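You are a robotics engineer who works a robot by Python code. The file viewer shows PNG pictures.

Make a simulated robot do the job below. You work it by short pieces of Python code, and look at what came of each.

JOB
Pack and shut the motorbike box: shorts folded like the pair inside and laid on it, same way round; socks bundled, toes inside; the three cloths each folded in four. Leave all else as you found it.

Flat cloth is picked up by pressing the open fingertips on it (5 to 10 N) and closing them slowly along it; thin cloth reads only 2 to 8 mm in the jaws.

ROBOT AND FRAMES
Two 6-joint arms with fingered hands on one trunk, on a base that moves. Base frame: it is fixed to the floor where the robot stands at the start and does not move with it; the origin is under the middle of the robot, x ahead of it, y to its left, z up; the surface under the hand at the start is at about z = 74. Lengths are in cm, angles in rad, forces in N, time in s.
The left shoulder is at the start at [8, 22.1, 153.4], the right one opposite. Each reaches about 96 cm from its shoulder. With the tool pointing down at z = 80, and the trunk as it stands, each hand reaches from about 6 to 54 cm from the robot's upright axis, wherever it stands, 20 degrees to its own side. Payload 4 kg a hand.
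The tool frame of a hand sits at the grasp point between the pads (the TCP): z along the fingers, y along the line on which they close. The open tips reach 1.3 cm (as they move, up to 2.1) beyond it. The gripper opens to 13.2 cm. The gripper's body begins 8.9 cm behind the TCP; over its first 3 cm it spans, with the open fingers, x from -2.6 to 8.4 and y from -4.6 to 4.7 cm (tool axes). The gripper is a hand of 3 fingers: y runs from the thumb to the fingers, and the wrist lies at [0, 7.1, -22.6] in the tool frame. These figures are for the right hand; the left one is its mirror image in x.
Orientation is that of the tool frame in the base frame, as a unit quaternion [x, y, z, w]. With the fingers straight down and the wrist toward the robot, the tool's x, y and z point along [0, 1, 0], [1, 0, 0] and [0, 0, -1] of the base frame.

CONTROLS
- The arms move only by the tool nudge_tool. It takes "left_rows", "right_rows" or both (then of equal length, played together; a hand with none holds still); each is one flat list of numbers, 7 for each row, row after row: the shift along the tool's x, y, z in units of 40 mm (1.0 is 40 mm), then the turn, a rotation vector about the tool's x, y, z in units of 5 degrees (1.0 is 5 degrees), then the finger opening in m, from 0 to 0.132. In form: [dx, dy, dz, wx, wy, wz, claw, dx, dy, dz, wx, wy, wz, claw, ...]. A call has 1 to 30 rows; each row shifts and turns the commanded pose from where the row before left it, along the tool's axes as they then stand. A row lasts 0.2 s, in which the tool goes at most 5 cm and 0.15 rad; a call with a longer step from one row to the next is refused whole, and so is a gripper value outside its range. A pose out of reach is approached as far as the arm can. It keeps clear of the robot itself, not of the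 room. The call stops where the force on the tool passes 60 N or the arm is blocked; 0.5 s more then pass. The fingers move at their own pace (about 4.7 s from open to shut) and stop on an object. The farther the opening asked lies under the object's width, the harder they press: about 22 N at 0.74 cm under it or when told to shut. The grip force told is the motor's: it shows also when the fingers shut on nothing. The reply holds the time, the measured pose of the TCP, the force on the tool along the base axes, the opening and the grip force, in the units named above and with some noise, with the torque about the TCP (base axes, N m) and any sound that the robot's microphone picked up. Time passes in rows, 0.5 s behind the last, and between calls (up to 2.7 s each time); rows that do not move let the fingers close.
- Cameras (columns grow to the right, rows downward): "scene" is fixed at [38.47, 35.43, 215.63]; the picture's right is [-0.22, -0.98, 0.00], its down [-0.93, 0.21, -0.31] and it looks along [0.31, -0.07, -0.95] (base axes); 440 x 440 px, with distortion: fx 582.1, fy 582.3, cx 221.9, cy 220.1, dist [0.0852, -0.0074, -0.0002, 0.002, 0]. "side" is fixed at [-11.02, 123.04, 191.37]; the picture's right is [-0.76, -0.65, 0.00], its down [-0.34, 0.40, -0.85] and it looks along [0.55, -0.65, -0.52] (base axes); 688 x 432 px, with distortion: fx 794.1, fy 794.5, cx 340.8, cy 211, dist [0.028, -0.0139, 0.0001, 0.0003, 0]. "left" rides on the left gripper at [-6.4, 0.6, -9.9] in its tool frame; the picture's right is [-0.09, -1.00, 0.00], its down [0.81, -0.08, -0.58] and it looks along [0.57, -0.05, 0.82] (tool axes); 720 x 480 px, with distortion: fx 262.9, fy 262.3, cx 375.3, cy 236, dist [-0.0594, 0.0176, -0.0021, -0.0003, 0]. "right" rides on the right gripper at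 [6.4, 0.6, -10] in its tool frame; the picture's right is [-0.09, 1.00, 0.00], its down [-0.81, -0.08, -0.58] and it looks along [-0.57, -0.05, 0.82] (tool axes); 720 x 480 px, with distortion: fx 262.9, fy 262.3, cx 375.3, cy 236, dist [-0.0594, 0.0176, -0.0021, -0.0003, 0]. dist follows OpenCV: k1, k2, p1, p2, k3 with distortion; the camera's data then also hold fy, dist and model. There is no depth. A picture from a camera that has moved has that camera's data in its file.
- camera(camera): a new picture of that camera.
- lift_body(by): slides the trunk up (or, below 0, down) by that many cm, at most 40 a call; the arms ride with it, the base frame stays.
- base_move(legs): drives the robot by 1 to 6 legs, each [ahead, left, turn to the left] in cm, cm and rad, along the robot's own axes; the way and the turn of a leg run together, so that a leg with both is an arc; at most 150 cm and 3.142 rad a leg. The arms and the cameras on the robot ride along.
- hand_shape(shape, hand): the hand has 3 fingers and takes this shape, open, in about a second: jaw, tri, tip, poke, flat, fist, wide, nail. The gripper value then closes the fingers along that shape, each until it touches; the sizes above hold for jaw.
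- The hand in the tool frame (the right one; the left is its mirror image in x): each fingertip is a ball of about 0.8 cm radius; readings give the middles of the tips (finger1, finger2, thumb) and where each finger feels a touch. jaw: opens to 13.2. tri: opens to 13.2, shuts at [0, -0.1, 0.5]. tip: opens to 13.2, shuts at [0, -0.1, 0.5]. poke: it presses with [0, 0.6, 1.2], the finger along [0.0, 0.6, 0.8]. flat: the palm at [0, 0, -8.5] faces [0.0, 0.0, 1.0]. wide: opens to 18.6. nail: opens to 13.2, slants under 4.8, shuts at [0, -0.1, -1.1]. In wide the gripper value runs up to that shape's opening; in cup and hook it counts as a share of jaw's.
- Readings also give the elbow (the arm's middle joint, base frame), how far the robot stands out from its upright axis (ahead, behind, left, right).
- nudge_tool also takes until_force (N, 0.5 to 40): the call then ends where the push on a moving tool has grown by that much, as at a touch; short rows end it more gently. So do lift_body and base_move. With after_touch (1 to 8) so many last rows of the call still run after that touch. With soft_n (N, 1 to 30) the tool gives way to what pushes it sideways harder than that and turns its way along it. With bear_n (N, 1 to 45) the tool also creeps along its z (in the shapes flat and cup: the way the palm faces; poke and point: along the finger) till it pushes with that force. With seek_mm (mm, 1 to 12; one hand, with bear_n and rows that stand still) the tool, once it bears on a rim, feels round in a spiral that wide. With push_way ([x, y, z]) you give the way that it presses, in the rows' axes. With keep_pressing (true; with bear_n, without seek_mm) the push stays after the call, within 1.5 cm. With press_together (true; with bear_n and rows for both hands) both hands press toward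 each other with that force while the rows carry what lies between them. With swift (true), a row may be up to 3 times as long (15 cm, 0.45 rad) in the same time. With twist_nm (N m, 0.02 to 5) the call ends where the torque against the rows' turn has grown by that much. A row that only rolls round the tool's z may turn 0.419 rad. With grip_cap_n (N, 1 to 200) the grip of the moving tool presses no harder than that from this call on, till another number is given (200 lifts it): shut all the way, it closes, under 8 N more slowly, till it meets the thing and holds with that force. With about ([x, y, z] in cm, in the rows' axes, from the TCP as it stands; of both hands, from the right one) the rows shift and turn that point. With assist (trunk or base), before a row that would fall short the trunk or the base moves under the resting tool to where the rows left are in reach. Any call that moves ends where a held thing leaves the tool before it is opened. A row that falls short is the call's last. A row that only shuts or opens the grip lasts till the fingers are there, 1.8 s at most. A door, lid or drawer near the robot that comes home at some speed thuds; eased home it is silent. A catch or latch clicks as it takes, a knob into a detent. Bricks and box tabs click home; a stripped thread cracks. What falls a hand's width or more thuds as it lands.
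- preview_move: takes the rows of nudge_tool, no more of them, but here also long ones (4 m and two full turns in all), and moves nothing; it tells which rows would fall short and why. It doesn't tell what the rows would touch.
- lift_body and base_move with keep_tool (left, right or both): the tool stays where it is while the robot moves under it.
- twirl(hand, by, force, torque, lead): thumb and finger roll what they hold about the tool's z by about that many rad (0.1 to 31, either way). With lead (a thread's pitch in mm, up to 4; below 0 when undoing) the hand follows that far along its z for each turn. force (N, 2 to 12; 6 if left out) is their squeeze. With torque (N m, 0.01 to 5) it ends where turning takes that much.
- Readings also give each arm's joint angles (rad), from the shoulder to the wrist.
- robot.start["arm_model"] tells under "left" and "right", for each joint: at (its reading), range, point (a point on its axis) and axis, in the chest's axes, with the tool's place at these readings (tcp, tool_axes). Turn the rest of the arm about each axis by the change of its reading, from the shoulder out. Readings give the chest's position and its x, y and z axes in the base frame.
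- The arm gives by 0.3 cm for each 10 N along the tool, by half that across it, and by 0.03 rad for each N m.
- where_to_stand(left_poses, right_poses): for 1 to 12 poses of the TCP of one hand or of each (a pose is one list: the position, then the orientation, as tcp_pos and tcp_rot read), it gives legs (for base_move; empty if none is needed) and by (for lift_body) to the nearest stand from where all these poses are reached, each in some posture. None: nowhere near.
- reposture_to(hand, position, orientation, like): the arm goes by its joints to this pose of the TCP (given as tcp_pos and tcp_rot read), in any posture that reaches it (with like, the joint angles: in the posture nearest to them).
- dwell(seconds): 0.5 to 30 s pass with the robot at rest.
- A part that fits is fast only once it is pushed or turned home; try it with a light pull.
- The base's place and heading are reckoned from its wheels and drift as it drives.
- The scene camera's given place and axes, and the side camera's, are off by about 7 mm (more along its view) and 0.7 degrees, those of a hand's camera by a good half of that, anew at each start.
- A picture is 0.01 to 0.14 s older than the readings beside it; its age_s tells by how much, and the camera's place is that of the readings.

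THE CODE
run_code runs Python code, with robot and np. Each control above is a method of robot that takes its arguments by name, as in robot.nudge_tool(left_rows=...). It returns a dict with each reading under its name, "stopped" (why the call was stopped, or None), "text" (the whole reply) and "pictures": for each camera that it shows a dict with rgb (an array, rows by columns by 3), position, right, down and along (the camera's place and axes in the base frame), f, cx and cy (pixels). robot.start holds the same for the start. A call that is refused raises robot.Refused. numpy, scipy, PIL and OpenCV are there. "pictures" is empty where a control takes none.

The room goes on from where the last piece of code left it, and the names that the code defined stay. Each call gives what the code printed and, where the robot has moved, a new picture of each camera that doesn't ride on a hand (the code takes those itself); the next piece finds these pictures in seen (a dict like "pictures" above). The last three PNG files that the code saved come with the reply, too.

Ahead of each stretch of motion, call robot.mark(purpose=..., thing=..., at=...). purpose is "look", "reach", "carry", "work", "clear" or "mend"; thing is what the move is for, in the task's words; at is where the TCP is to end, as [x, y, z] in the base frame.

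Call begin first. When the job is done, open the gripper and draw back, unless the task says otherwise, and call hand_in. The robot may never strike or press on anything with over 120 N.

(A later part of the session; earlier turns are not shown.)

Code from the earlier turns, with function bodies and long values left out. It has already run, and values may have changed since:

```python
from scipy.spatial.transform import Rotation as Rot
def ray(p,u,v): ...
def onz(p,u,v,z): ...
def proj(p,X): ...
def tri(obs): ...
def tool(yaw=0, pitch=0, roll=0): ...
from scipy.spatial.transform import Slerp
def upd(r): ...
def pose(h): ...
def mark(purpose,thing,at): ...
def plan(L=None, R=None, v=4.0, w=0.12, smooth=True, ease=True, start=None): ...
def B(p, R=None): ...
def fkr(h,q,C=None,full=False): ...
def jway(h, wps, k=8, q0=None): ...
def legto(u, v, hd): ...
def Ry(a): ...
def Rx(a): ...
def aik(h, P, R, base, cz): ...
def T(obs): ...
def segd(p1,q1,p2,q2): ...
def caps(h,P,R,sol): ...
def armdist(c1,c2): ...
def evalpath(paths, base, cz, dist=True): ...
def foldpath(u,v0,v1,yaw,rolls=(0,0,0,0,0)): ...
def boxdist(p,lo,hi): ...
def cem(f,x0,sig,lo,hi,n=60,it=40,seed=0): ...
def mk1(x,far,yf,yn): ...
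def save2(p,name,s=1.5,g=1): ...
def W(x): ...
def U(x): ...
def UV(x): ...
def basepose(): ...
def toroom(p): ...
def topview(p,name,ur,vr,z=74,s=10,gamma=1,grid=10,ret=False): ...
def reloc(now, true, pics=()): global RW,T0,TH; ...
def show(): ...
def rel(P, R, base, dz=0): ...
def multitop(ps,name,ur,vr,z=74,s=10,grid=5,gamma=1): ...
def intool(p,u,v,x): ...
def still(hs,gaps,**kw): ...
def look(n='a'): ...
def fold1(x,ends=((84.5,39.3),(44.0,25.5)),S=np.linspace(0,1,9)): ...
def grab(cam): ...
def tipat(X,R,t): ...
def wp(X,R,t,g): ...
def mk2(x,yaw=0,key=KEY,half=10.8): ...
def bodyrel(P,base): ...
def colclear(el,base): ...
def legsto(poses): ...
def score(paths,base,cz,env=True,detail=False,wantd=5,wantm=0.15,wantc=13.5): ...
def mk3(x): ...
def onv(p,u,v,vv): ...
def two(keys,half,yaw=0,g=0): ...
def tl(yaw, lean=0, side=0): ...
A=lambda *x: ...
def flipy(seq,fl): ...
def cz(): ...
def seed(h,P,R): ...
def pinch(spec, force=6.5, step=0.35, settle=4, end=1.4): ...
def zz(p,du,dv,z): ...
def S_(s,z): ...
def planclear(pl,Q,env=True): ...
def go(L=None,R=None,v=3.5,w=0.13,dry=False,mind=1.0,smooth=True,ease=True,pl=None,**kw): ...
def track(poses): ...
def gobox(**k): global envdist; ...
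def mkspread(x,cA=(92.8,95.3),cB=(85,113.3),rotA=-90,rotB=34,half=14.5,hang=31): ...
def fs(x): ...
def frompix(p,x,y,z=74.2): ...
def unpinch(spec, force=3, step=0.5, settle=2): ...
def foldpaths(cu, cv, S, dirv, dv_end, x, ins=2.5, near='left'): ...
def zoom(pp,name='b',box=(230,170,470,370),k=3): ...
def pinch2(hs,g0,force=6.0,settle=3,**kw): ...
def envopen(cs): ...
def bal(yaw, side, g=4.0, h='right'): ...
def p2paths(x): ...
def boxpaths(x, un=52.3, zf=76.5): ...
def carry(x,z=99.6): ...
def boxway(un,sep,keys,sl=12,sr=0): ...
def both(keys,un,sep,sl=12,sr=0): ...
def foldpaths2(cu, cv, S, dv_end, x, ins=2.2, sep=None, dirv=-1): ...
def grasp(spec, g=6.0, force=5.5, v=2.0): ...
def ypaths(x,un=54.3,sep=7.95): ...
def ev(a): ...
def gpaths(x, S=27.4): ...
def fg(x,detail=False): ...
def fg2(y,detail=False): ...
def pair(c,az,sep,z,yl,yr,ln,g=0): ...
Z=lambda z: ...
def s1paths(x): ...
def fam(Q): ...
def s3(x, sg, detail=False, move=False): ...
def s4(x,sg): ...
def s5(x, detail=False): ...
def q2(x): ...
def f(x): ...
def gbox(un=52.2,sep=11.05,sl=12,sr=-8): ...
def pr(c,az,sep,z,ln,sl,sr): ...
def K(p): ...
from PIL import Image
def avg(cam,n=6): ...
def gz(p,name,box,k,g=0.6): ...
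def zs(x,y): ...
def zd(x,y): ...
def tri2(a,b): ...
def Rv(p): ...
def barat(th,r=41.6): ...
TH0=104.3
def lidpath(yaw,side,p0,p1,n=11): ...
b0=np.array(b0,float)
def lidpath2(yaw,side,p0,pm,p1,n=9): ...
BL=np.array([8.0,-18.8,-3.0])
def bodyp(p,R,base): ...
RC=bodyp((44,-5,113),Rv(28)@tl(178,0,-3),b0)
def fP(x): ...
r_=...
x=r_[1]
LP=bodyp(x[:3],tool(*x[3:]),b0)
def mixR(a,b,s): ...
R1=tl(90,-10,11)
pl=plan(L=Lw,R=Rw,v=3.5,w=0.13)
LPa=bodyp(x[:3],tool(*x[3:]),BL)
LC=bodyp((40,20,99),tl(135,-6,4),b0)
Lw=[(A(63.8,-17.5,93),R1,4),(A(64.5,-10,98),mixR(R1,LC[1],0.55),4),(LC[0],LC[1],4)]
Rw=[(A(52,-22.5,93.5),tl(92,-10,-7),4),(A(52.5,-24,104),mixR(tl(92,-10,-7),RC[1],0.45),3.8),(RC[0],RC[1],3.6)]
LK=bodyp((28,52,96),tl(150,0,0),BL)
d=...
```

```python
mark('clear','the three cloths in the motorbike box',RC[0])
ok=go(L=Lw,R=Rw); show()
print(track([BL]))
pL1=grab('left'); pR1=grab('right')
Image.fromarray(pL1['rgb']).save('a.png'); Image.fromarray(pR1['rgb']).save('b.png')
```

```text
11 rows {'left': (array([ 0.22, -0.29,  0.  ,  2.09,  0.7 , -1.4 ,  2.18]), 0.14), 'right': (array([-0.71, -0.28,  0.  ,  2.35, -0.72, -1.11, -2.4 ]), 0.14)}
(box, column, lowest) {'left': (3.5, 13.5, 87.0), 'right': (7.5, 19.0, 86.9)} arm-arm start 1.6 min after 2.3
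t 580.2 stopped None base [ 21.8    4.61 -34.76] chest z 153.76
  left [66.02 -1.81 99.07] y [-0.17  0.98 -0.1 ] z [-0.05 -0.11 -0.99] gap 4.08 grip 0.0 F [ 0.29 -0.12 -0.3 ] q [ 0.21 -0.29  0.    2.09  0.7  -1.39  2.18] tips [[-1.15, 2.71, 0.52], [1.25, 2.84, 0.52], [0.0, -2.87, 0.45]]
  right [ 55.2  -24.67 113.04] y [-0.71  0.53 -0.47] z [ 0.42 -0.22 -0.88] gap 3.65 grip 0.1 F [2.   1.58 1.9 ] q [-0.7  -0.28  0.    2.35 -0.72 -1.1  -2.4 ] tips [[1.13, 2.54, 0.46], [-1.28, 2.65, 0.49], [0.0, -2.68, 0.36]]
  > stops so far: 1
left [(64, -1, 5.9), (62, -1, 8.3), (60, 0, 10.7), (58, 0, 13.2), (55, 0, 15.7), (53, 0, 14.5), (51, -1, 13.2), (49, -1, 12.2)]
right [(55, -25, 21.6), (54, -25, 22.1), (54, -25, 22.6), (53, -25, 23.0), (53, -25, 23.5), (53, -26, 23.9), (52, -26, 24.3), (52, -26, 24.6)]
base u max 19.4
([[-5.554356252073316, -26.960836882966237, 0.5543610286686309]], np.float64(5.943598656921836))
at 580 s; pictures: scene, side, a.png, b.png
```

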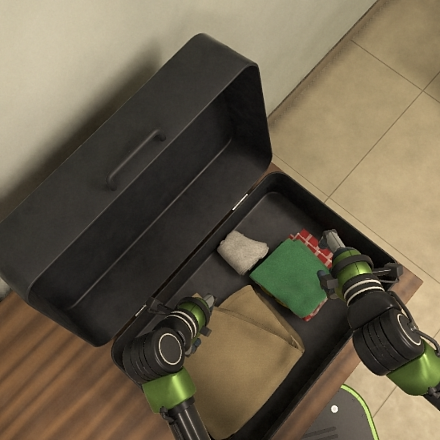

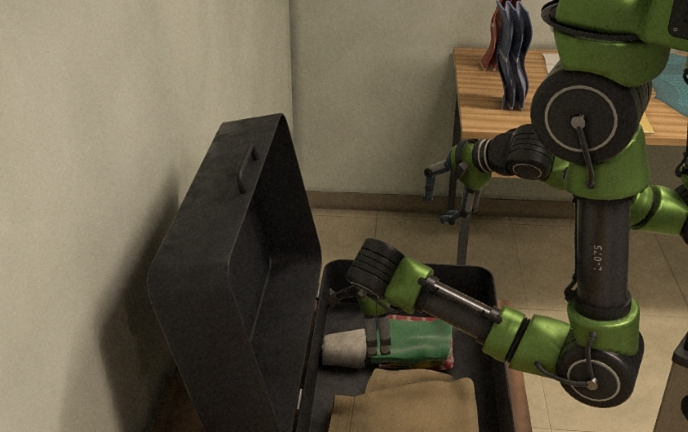

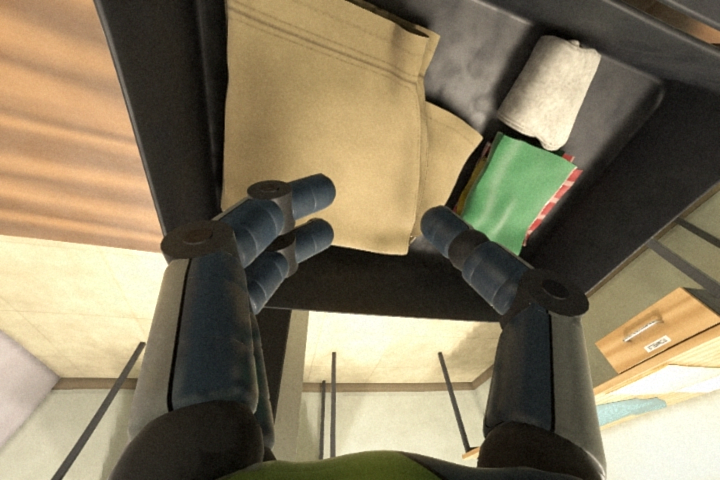

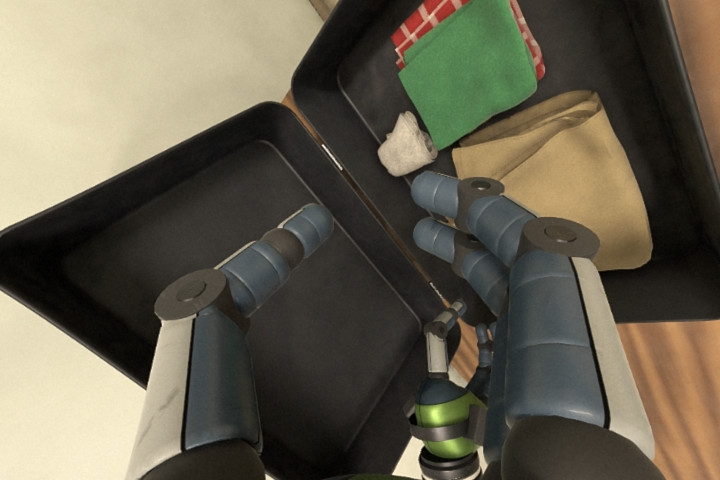

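```python
SC=avg('scene',4)
gz(SC,'z1',(140,180,380,440),4,0.75)
Image.fromarray(pR1['rgb'][0:290,350:680]).resize((1155,1015),Image.LANCZOS).save('z2.png')
Image.fromarray(pL1['rgb'][0:280,200:620]).resize((1260,840),Image.LANCZOS).save('z3.png')
```

```text
at 580 s; pictures: z1.png, z2.png, z3.png
```

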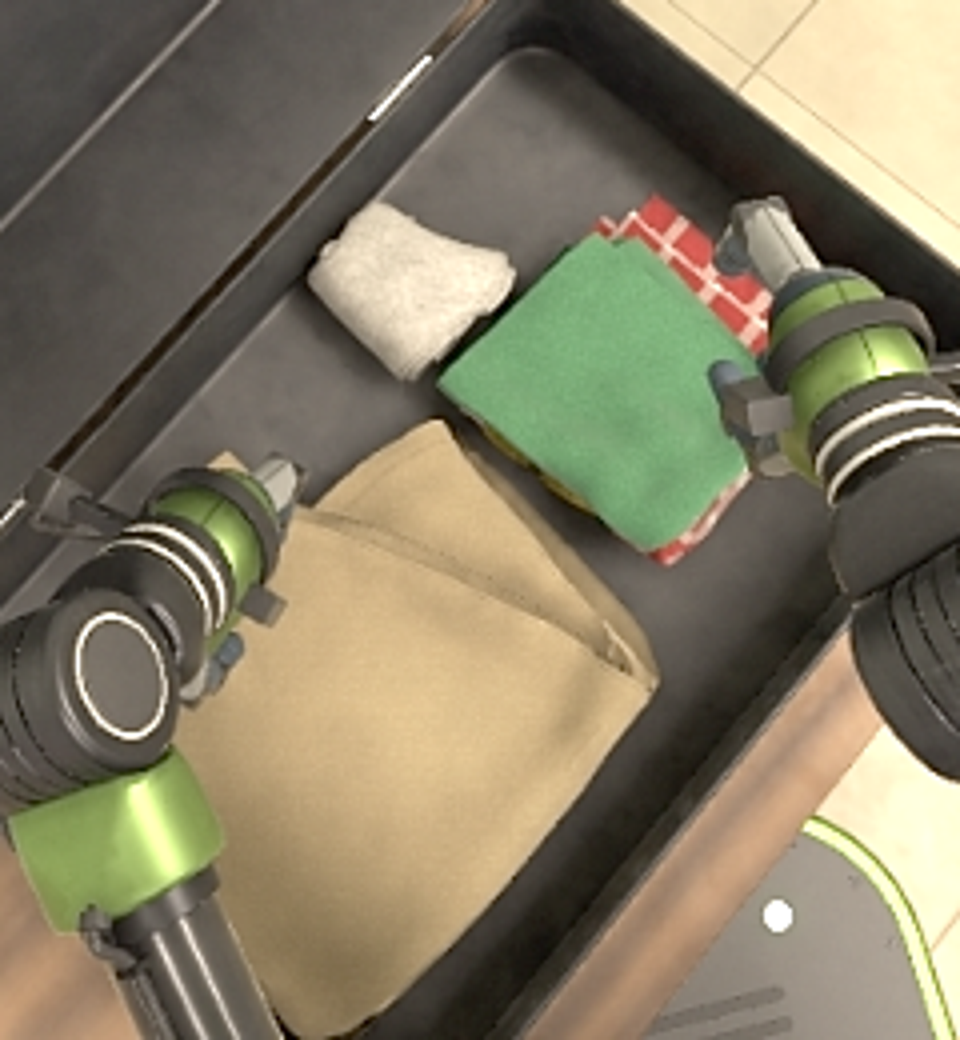

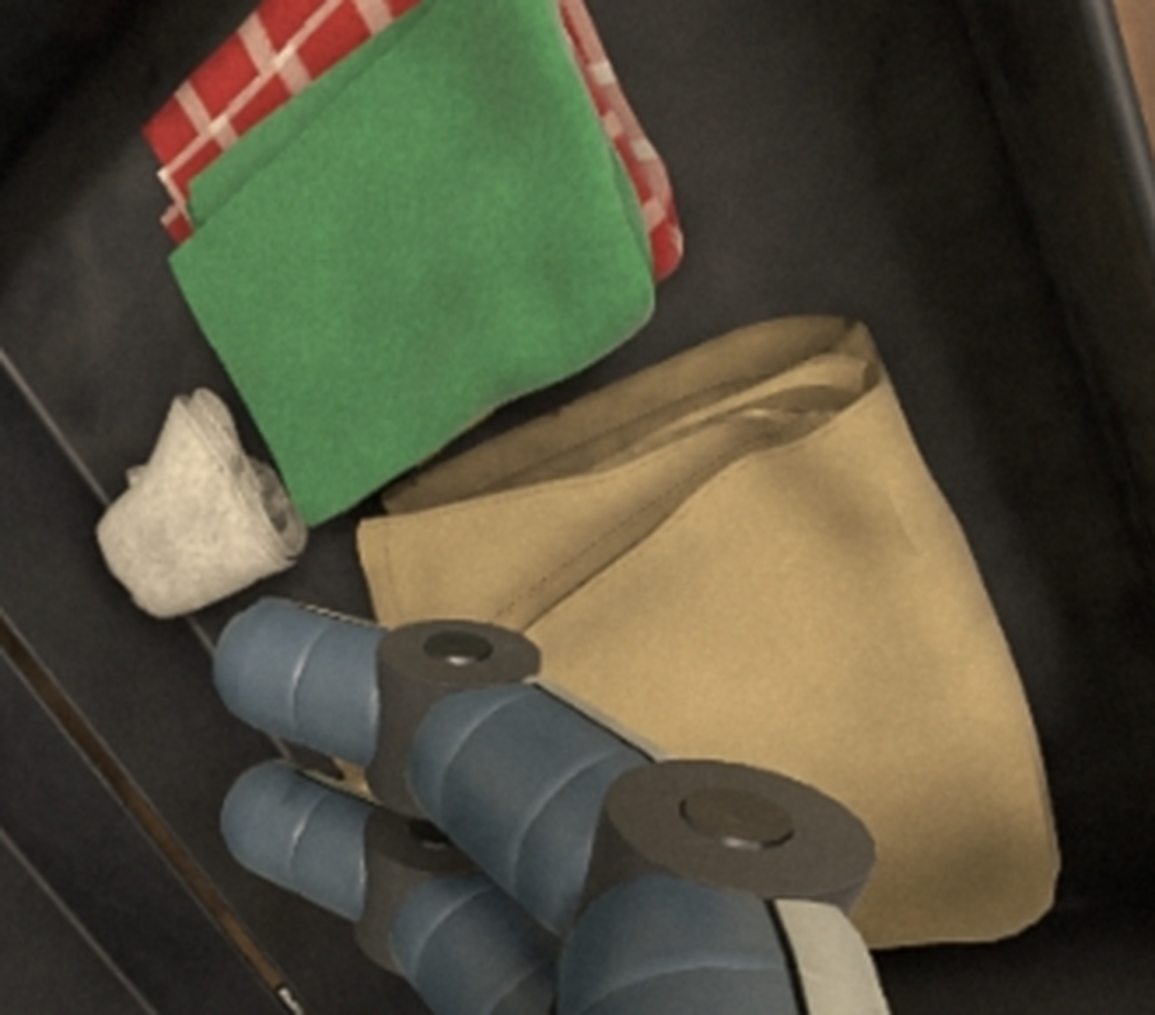

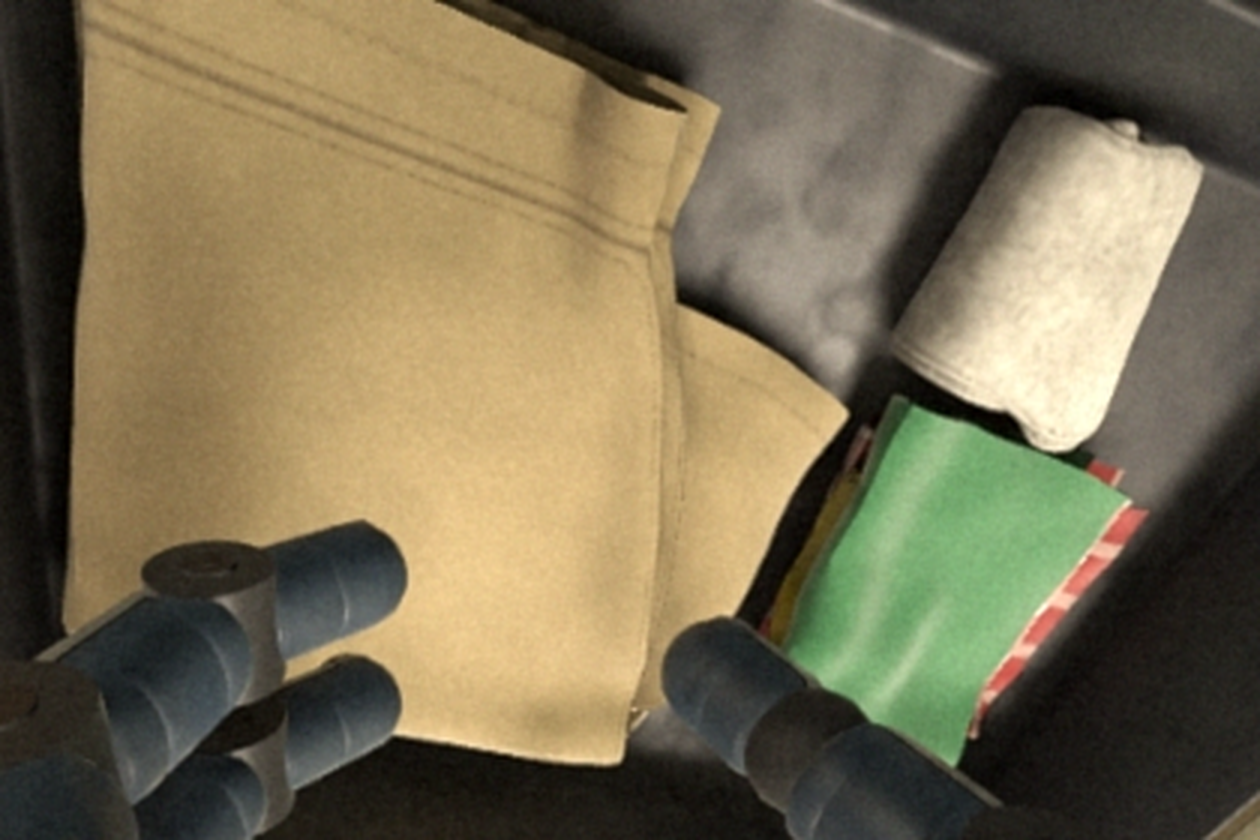

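```python
lg,cl=track([BL])
mark('reach','lid handle of the motorbike box',bodyp((44,-5,113),np.eye(3),BL)[0])
upd(robot.base_move(legs=lg)); show()
pL2=grab('left'); pR2=grab('right')
Image.fromarray(pL2['rgb']).resize((1440,960),Image.LANCZOS).save('a.png'); Image.fromarray(pR2['rgb']).resize((1440,960),Image.LANCZOS).save('b.png')
Image.fromarray(pR1['rgb']).resize((1440,960),Image.LANCZOS).save('c.png')
```

```text
left [(64, -1, 5.9), (62, -1, 8.3), (60, 0, 10.7), (58, 0, 13.2), (55, 0, 15.7), (53, 0, 14.5), (51, -1, 13.2), (49, -1, 12.2)]
right [(55, -25, 21.6), (54, -25, 22.1), (54, -25, 22.6), (53, -25, 23.0), (53, -25, 23.5), (53, -26, 23.9), (52, -26, 24.3), (52, -26, 24.6)]
base u max 19.4
t 582.3 stopped None base [  7.79 -17.93  -2.85] chest z 153.76
  left [48.97 -0.13 99.  ] y [-0.66  0.74 -0.1 ] z [ 0.02 -0.13 -0.99] gap 4.08 grip 0.0 F [0.28 0.02 0.3 ] q [ 0.21 -0.29  0.    2.09  0.7  -1.39  2.18] tips [[-1.15, 2.71, 0.52], [1.25, 2.84, 0.52], [0.0, -2.87, 0.45]]
  right [ 51.79 -25.32 113.09] y [-0.88  0.08 -0.47] z [ 0.47  0.03 -0.88] gap 3.65 grip 0.0 F [1.52 2.25 1.9 ] q [-0.7  -0.28  0.    2.35 -0.72 -1.1  -2.4 ] tips [[1.18, 2.61, 0.48], [-1.28, 2.65, 0.49], [0.0, -2.68, 0.36]]
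  > stops so far: 1
at 582 s; pictures: scene, side, a.png, b.png, c.png
```

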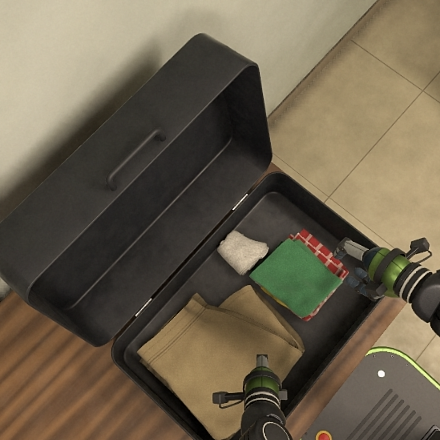

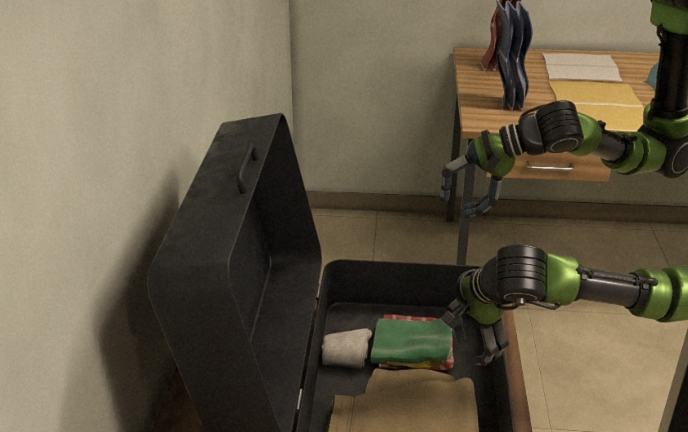

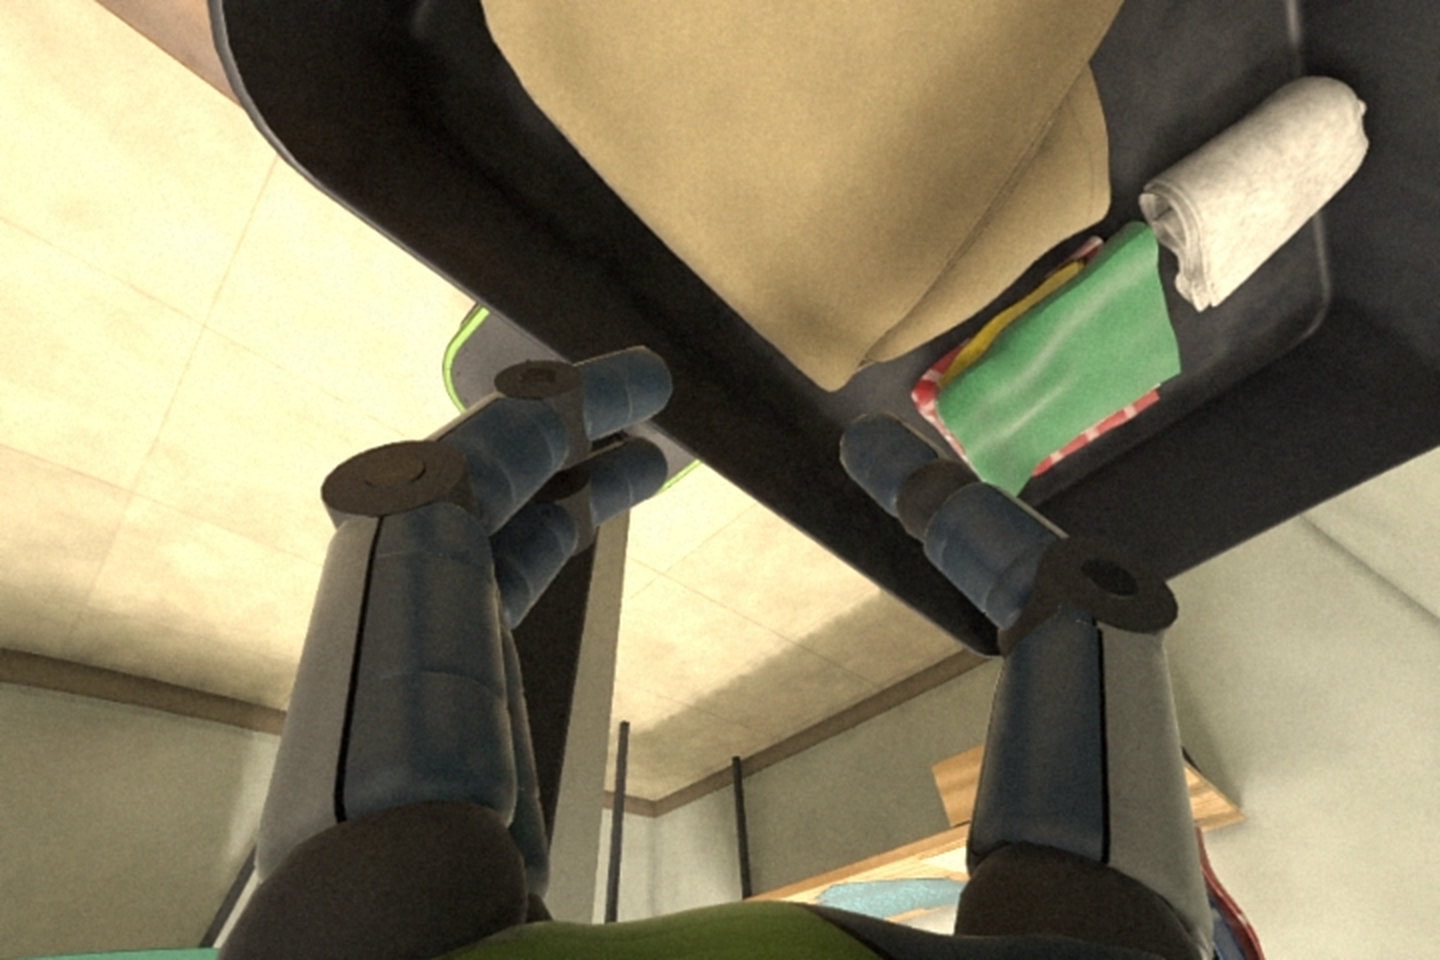

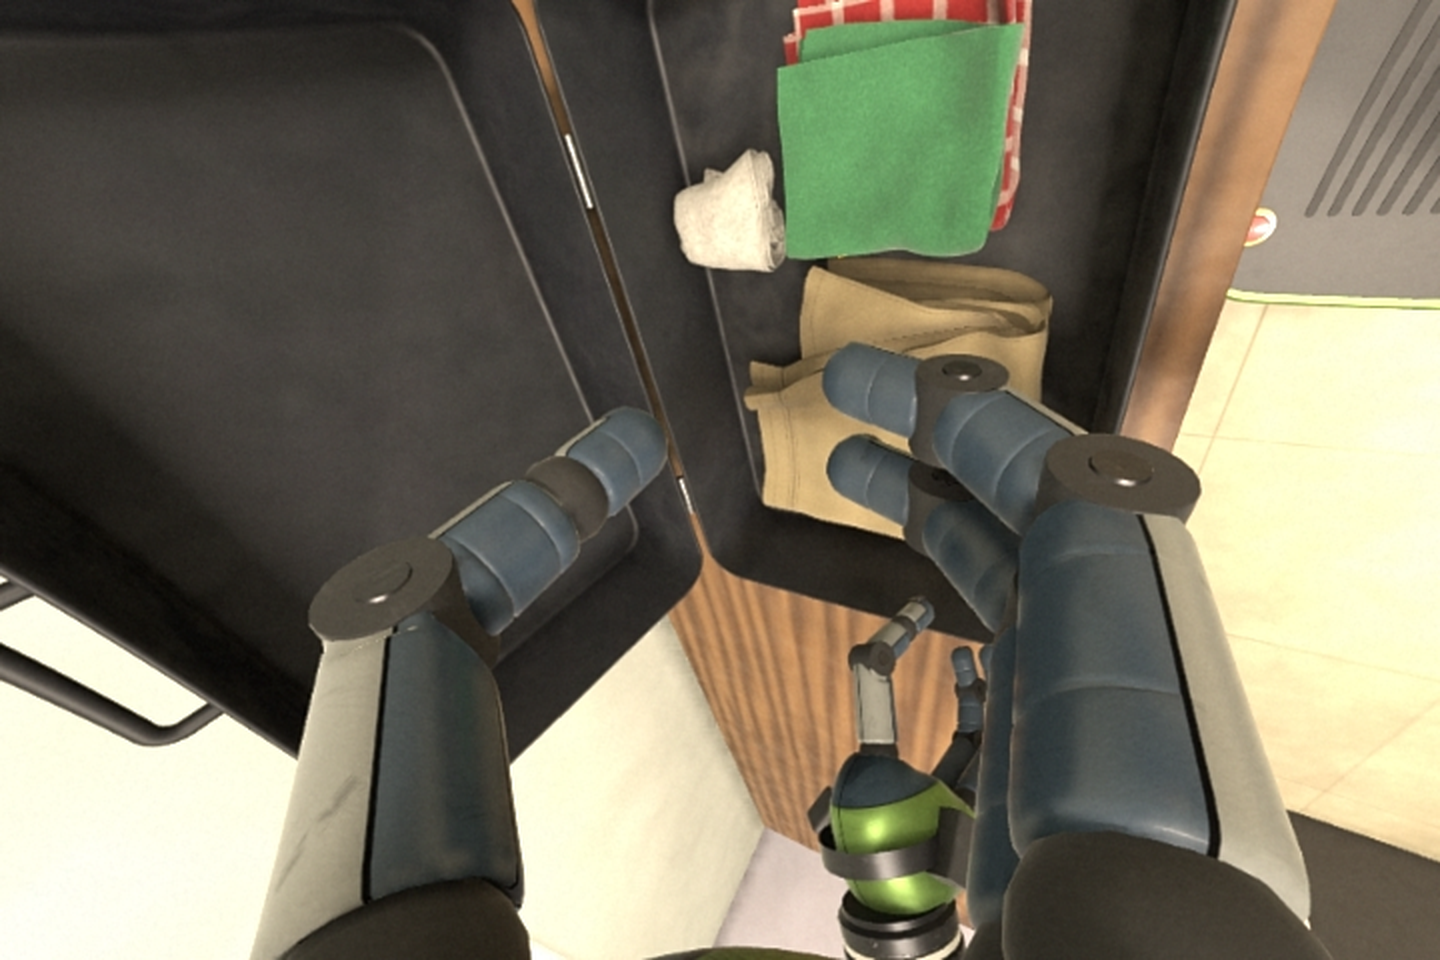

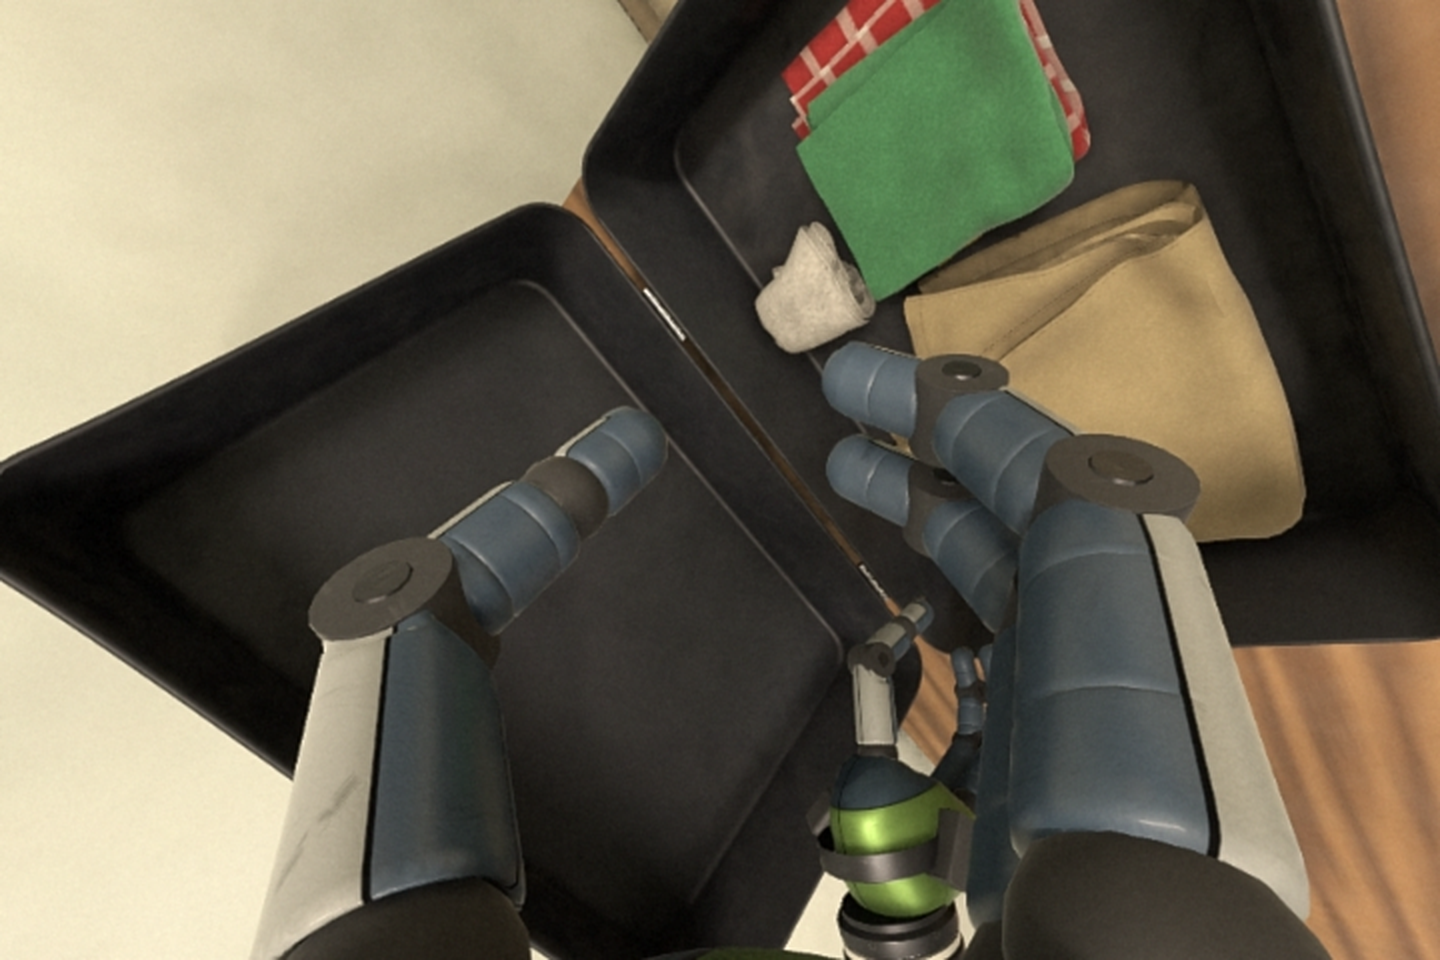

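```python
def h2(x,y): return (x/2-0.25,y/2-0.25)
for n,a,b in (('hR',(664,314),(579,171)),('hL',(874,582),(685,495))):
    print(n,onz(pR1,*h2(*a),87.0),onz(pR2,*h2(*b),87.0))
for n,a,b in (('green1',(798,148),(778,68)),('green2',(875,300),(786,257))):
    print(n,onz(pR1,*h2(*a),79),onz(pR2,*h2(*b),79))
print('green L',onz(pL1,200+900/3,398/3,79),onz(pL2,*h2(1143,222),79))
print('front rim',[onz(pR2,*h2(*q),87) for q in ((1236,5),(1180,200),(1122,410))],[onz(pR1,*h2(*q),87) for q in ((1338,5),(1390,210),(1436,370))])
print('left rim',[onz(pR2,*h2(*q),87) for q in ((750,581),(980,640))])
print('front rim L',[onz(pL2,*h2(*q),87) for q in ((330,195),(480,302),(900,600))])
print('handle proj',2*proj(pR2,[[89.6,-7.4,127.3],[89.6,-13.4,127.3],[89.1,-7.4,124.2]]))
```

```text
hR [ 79.61 -30.62  87.  ] [ 80.15 -29.16  87.  ]
hL [79.57  2.24 87.  ] [79.94  3.71 87.  ]
green1 [ 65.44 -33.72  79.  ] [ 66.1  -32.86  79.  ]
green2 [ 67.05 -20.78  79.  ] [ 67.5  -19.57  79.  ]
green L [ 67.74 -18.52  79.  ] [ 66.78 -17.07  79.  ]
front rim [array([ 41.5 , -31.46,  87.  ]), array([ 41.52, -24.18,  87.  ]), array([ 41.55, -12.09,  87.  ])] [array([ 40.96, -22.19,  87.  ]), array([ 41.13, -13.43,  87.  ]), array([41.22, -4.77, 87.  ])]
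left rim [array([74.  , 16.09, 87.  ]), array([47.7 , 15.11, 87.  ])]
front rim L [array([41.04, 11.76, 87.  ]), array([41.16,  6.03, 87.  ]), array([ 41.76, -25.1 ,  87.  ])]
handle proj [[158.65 733.94]
 [ 59.62 681.83]
 [218.95 693.13]]
at 582 s; pictures: none, as the robot has not moved
```

```python
HNG=np.array([79.8,87.0]); HV=-12.4
b1=np.array(basepose(),float)
for p0 in (8,12,16):
    d=score({'right':lidpath2(180,-3,p0,(p0+70)/2,70)},b1,cz(),env=False,detail=True); print(p0,np.round([d[1],d[5]],2),d[4]['right'][0],d[4]['right'][-1])
RG=Rv(13)@tl(180,0,-3); BAR=barat(TH0); print(BAR)
PRE=BAR+A(-2.0,0,5.5)
RPRE=Rv(16)@tl(180,0,-3)
Rw=[(A(63,-20,124),Rv(27)@tl(178,0,-3),3.6),(A(77,-14.5,132.5),Rv(22)@tl(180,0,-3),3.6),(PRE,RPRE,3.6)]
LK=bodyp((26,52,96),tl(150,0,0),b1)
Ln=pose('left')
Lw=[(A(48,11,99),mixR(Ln[1],LK[1],0.3),4),(A(44,23,98),mixR(Ln[1],LK[1],0.7),4),(LK[0],LK[1],4)]
go(L=Lw,R=Rw,dry=True)
```

```text
8 [ 0.24 18.87] [-0.44  1.23  0.    0.57 -0.29 -1.01 -2.69] [-1.62 -0.    0.    0.84 -1.86 -1.77 -0.84]
12 [ 0.24 18.87] [-0.44  1.13  0.    0.73 -0.32 -1.02 -2.69] [-1.62 -0.    0.    0.84 -1.86 -1.77 -0.84]
16 [ 0.24 18.87] [-0.45  1.06  0.    0.85 -0.35 -1.   -2.68] [-1.62 -0.    0.    0.84 -1.86 -1.77 -0.84]
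[ 90.08 -12.4  127.31]
15 rows {'left': (array([ 1.24, -0.07,  0.  ,  1.83,  0.71, -1.84,  1.55]), 0.09), 'right': (array([-0.47,  1.06,  0.  ,  1.04, -0.33, -1.18, -2.73]), 0.18)}
(box, column, lowest) {'left': (10.3, 13.7, 96.0), 'right': (5.1, 19.0, 113.1)} arm-arm start 18.7 min after 19.6
at 582 s; pictures: none, as the robot has not moved
```

```python
mark('reach','lid handle of the motorbike box',PRE)
ok=go(L=Lw,R=Rw); show()
pR3=grab('right'); SL3=avg('scene',4); DL3=avg('side',4)
Image.fromarray(pR3['rgb']).resize((1440,960),Image.LANCZOS).save('a.png')
gz(SL3,'z1',(90,90,190,190),10); gz(DL3,'z2',(205,90,305,190),10)
```

```text
15 rows {'left': (array([ 1.24, -0.07,  0.  ,  1.83,  0.71, -1.84,  1.55]), 0.09), 'right': (array([-0.47,  1.06,  0.  ,  1.04, -0.33, -1.18, -2.73]), 0.18)}
(box, column, lowest) {'left': (10.3, 13.7, 96.0), 'right': (5.1, 19.0, 113.1)} arm-arm start 18.7 min after 19.6
t 586.6 stopped None base [  7.78 -17.97  -2.85] chest z 153.76
  left [36.37 32.53 96.14] y [-0.84  0.55 -0.  ] z [ 0. -0. -1.] gap 4.08 grip 0.0 F [ 1.33 -0.6  -0.7 ] q [ 1.24 -0.07  0.    1.83  0.72 -1.84  1.54] tips [[-1.15, 2.71, 0.52], [1.25, 2.84, 0.52], [0.0, -2.87, 0.45]]
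  right [ 87.93 -12.66 132.89] y [-0.96  0.   -0.27] z [ 0.27  0.05 -0.96] gap 3.67 grip 0.1 F [0.86 1.63 1.  ] q [-0.47  1.04  0.    1.08 -0.33 -1.2  -2.74] tips [[1.18, 2.61, 0.48], [-1.28, 2.65, 0.49], [0.0, -2.68, 0.36]]
  > stops so far: 1
at 587 s; pictures: scene, side, a.png, z1.png, z2.png
```

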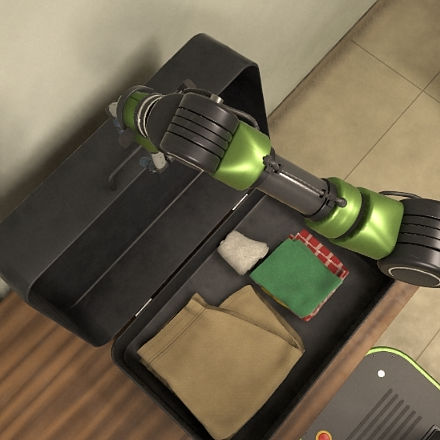

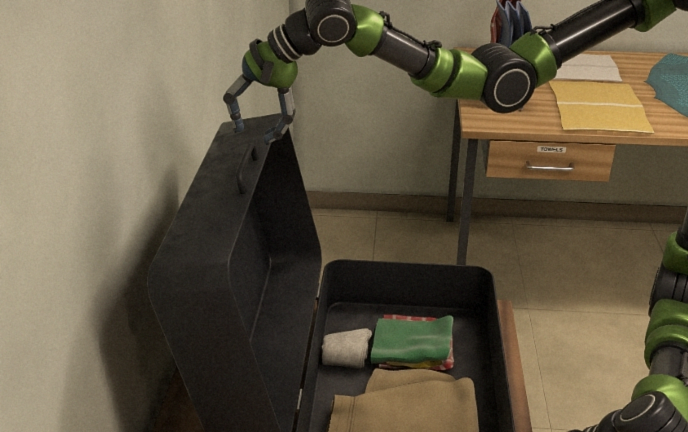

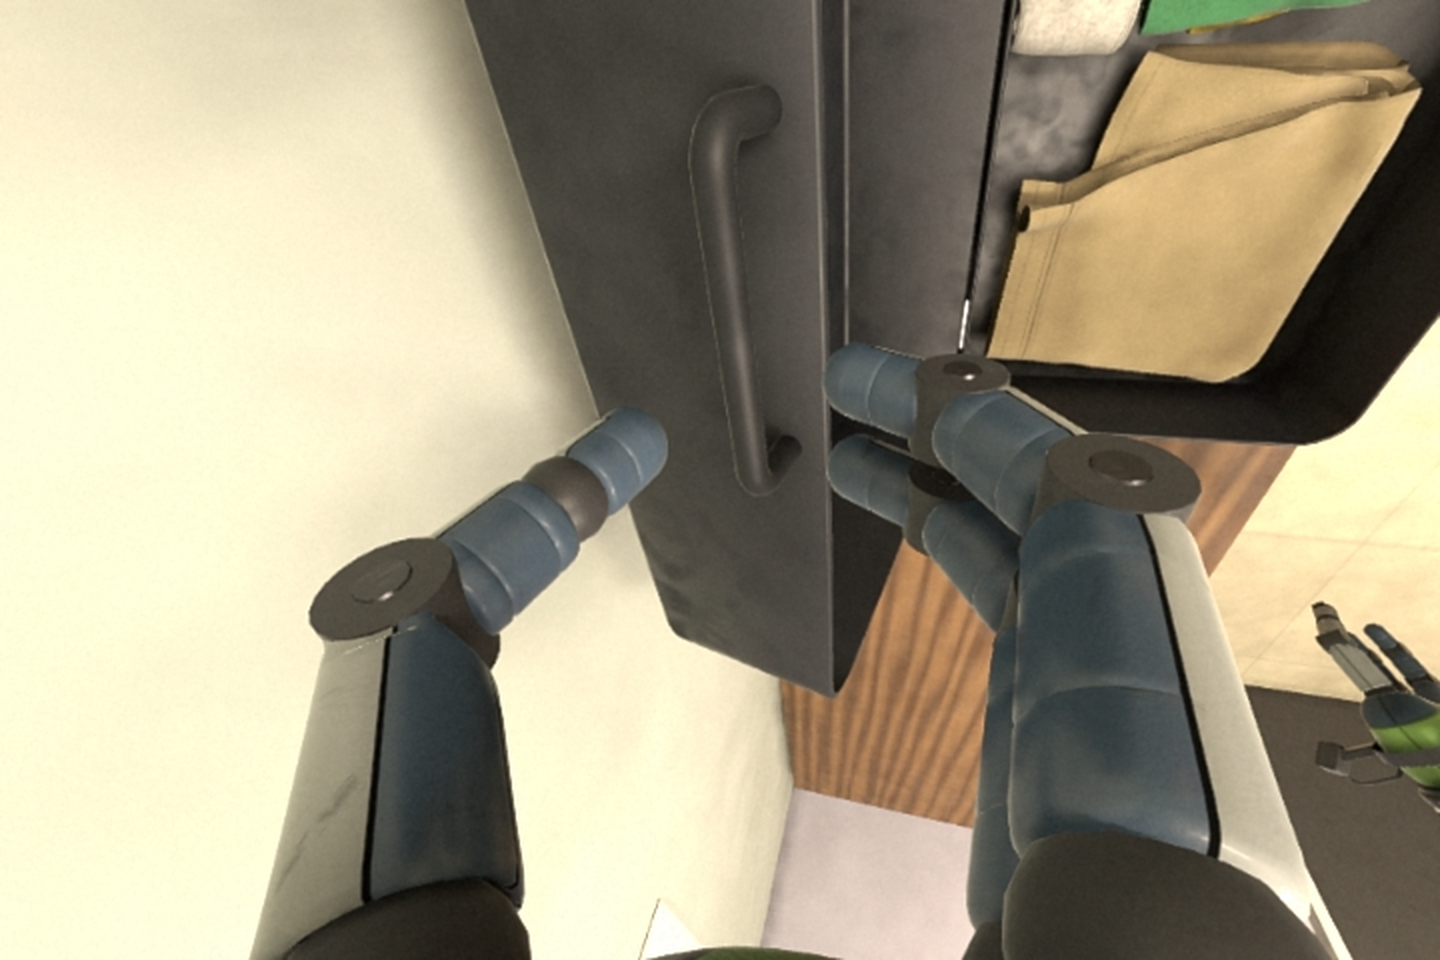

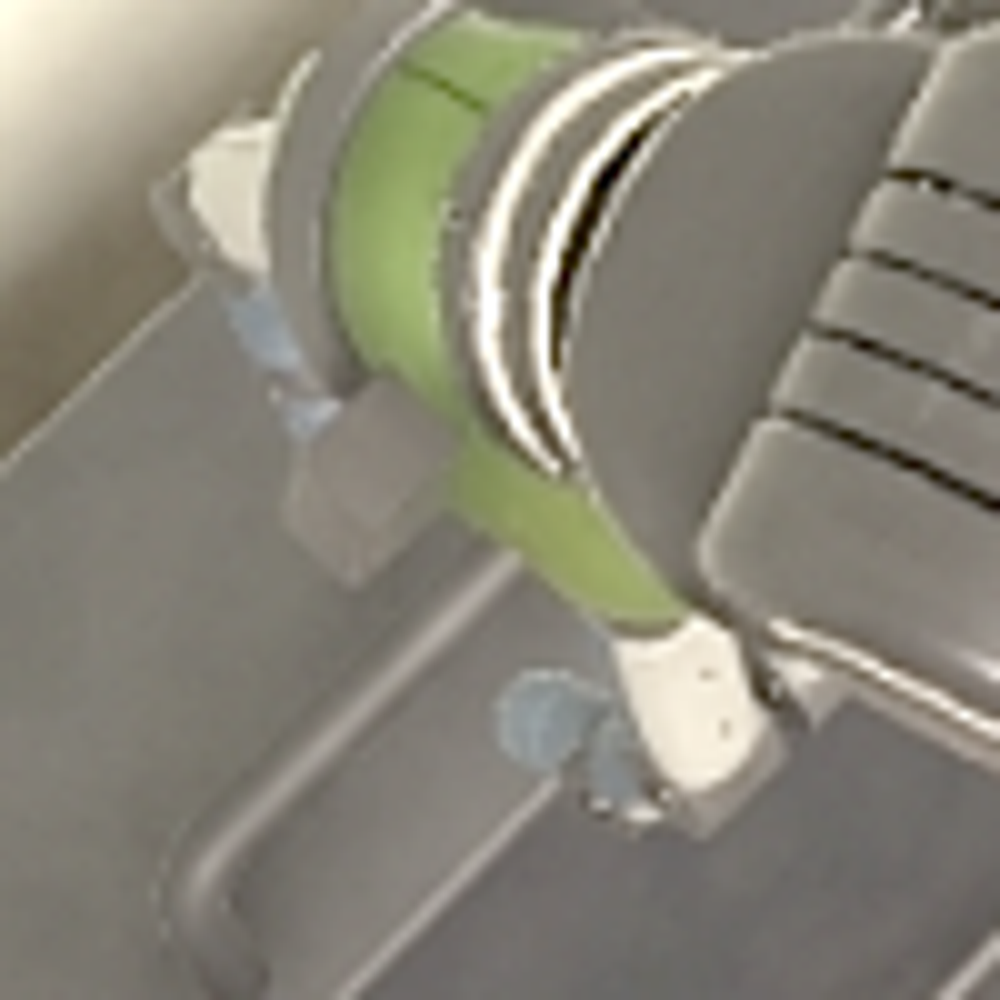

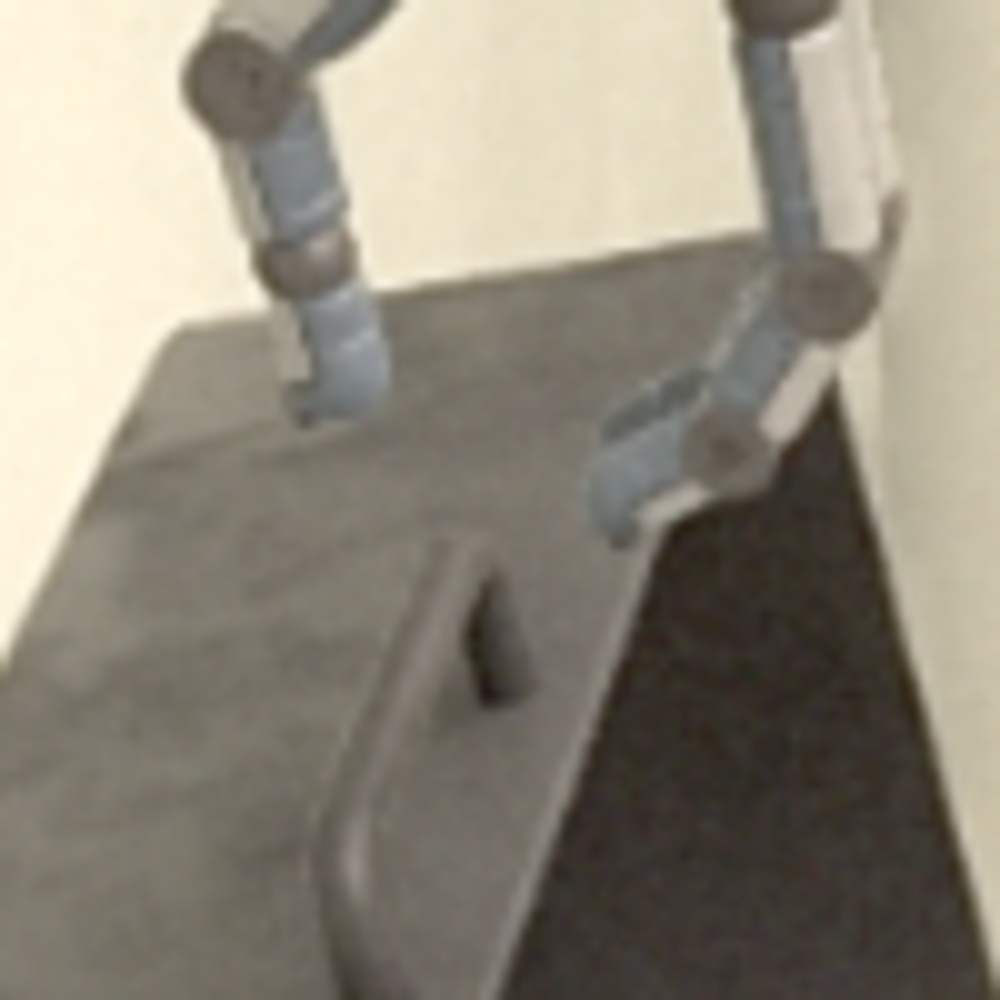

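```python
def plane(p,a,b):
    d1=np.array(ray(p,*h2(*a))).ravel(); d2=np.array(ray(p,*h2(*b))).ravel(); n=np.cross(d1,d2); n/=np.linalg.norm(n); return n,n@np.array(p['position'])
def line2(pa,pb,vs):
    out=[]
    for v in vs:
        M=np.array([pa[0][[0,2]],pb[0][[0,2]]]); y=np.array([pa[1]-pa[0][1]*v,pb[1]-pb[0][1]*v]); s=np.linalg.solve(M,y); out.append([s[0],v,s[1]])
    return np.array(out)
print('bar',line2(plane(pR3,(714,180),(749,440)),plane(pR2,(0,660),(125,725)),(-18,-12.4,-7)))
print('rim',line2(plane(pR3,(819,10),(832,600)),plane(pR2,(0,577),(295,757)),(-18,-12.4,-7)))
print('hingeL',tri([(pR3,*h2(964,323)),(pR2,*h2(685,495))]))
print('hinge line',line2(plane(pR3,(1005,10),(964,323)),plane(pR2,(579,171),(685,495)),(-25,-12.4,3)))
print('feet',onz(pR3,*h2(758,110),124.3),onz(pR3,*h2(784,452),124.3))
print('bar on z',[onz(pR3,*h2(*q),127.3) for q in ((714,180),(731,310),(749,440))])
for w,q in (((690,170),(736,170)),((733,440),(765,440))): print(np.linalg.norm(onz(pR3,*h2(*w),127.3)-onz(pR3,*h2(*q),127.3)))
# side camera: tips against bar
Pn,Rn=pose('right'); tp=[Pn+Rn@np.array(t) for t in ([1.18,2.61,0.48],[-1.28,2.65,0.49],[0,-2.68,0.36])]
print(np.array(tp)); print((proj(DL3,tp)+0.5-[205,90])*10,(proj(SL3,tp)+0.5-[90,90])*10)
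print('finger2 by fixed cams',tri([(SL3,90+54.5-.5,90+71.5-.5),(DL3,205+63-.5,90+49-.5)]))
Image.fromarray(np.clip(255*(pR2['rgb'][270:400,0:170]/255.)**0.6,0,255).astype(np.uint8)).resize((1190,910),Image.BICUBIC).save('z1.png')
```

```text
bar [[ 89.98 -18.   127.55]
 [ 89.87 -12.4  127.62]
 [ 89.78  -7.   127.69]]
rim [[ 87.59 -18.   124.79]
 [ 87.53 -12.4  124.73]
 [ 87.47  -7.   124.68]]
hingeL (array([79.46,  3.16, 87.48]), [np.float64(0.03744741889329038), np.float64(0.037447418893271855)])
hinge line [[ 79.88 -25.    87.25]
 [ 79.7  -12.4   87.34]
 [ 79.48   3.    87.46]]
feet [ 89.54 -18.64 124.3 ] [ 89.49  -6.3  124.3 ]
bar on z [array([ 90.06, -17.34, 127.3 ]), array([ 90.03, -13.77, 127.3 ]), array([ 89.94,  -8.98, 127.3 ])]
1.2690258570702646
1.2090837812661763
[[ 85.56 -13.8  131.66]
 [ 85.5  -11.35 131.76]
 [ 90.6  -12.65 133.28]]
[[593.2  521.6 ]
 [574.43 582.03]
 [277.08 455.66]] [[505.72 773.98]
 [399.   884.09]
 [201.92 587.06]]
finger2 by fixed cams (array([ 85.36, -14.85, 131.88]), [np.float64(0.3009426338782314), np.float64(0.3009426338782192)])
at 587 s; pictures: z1.png
```

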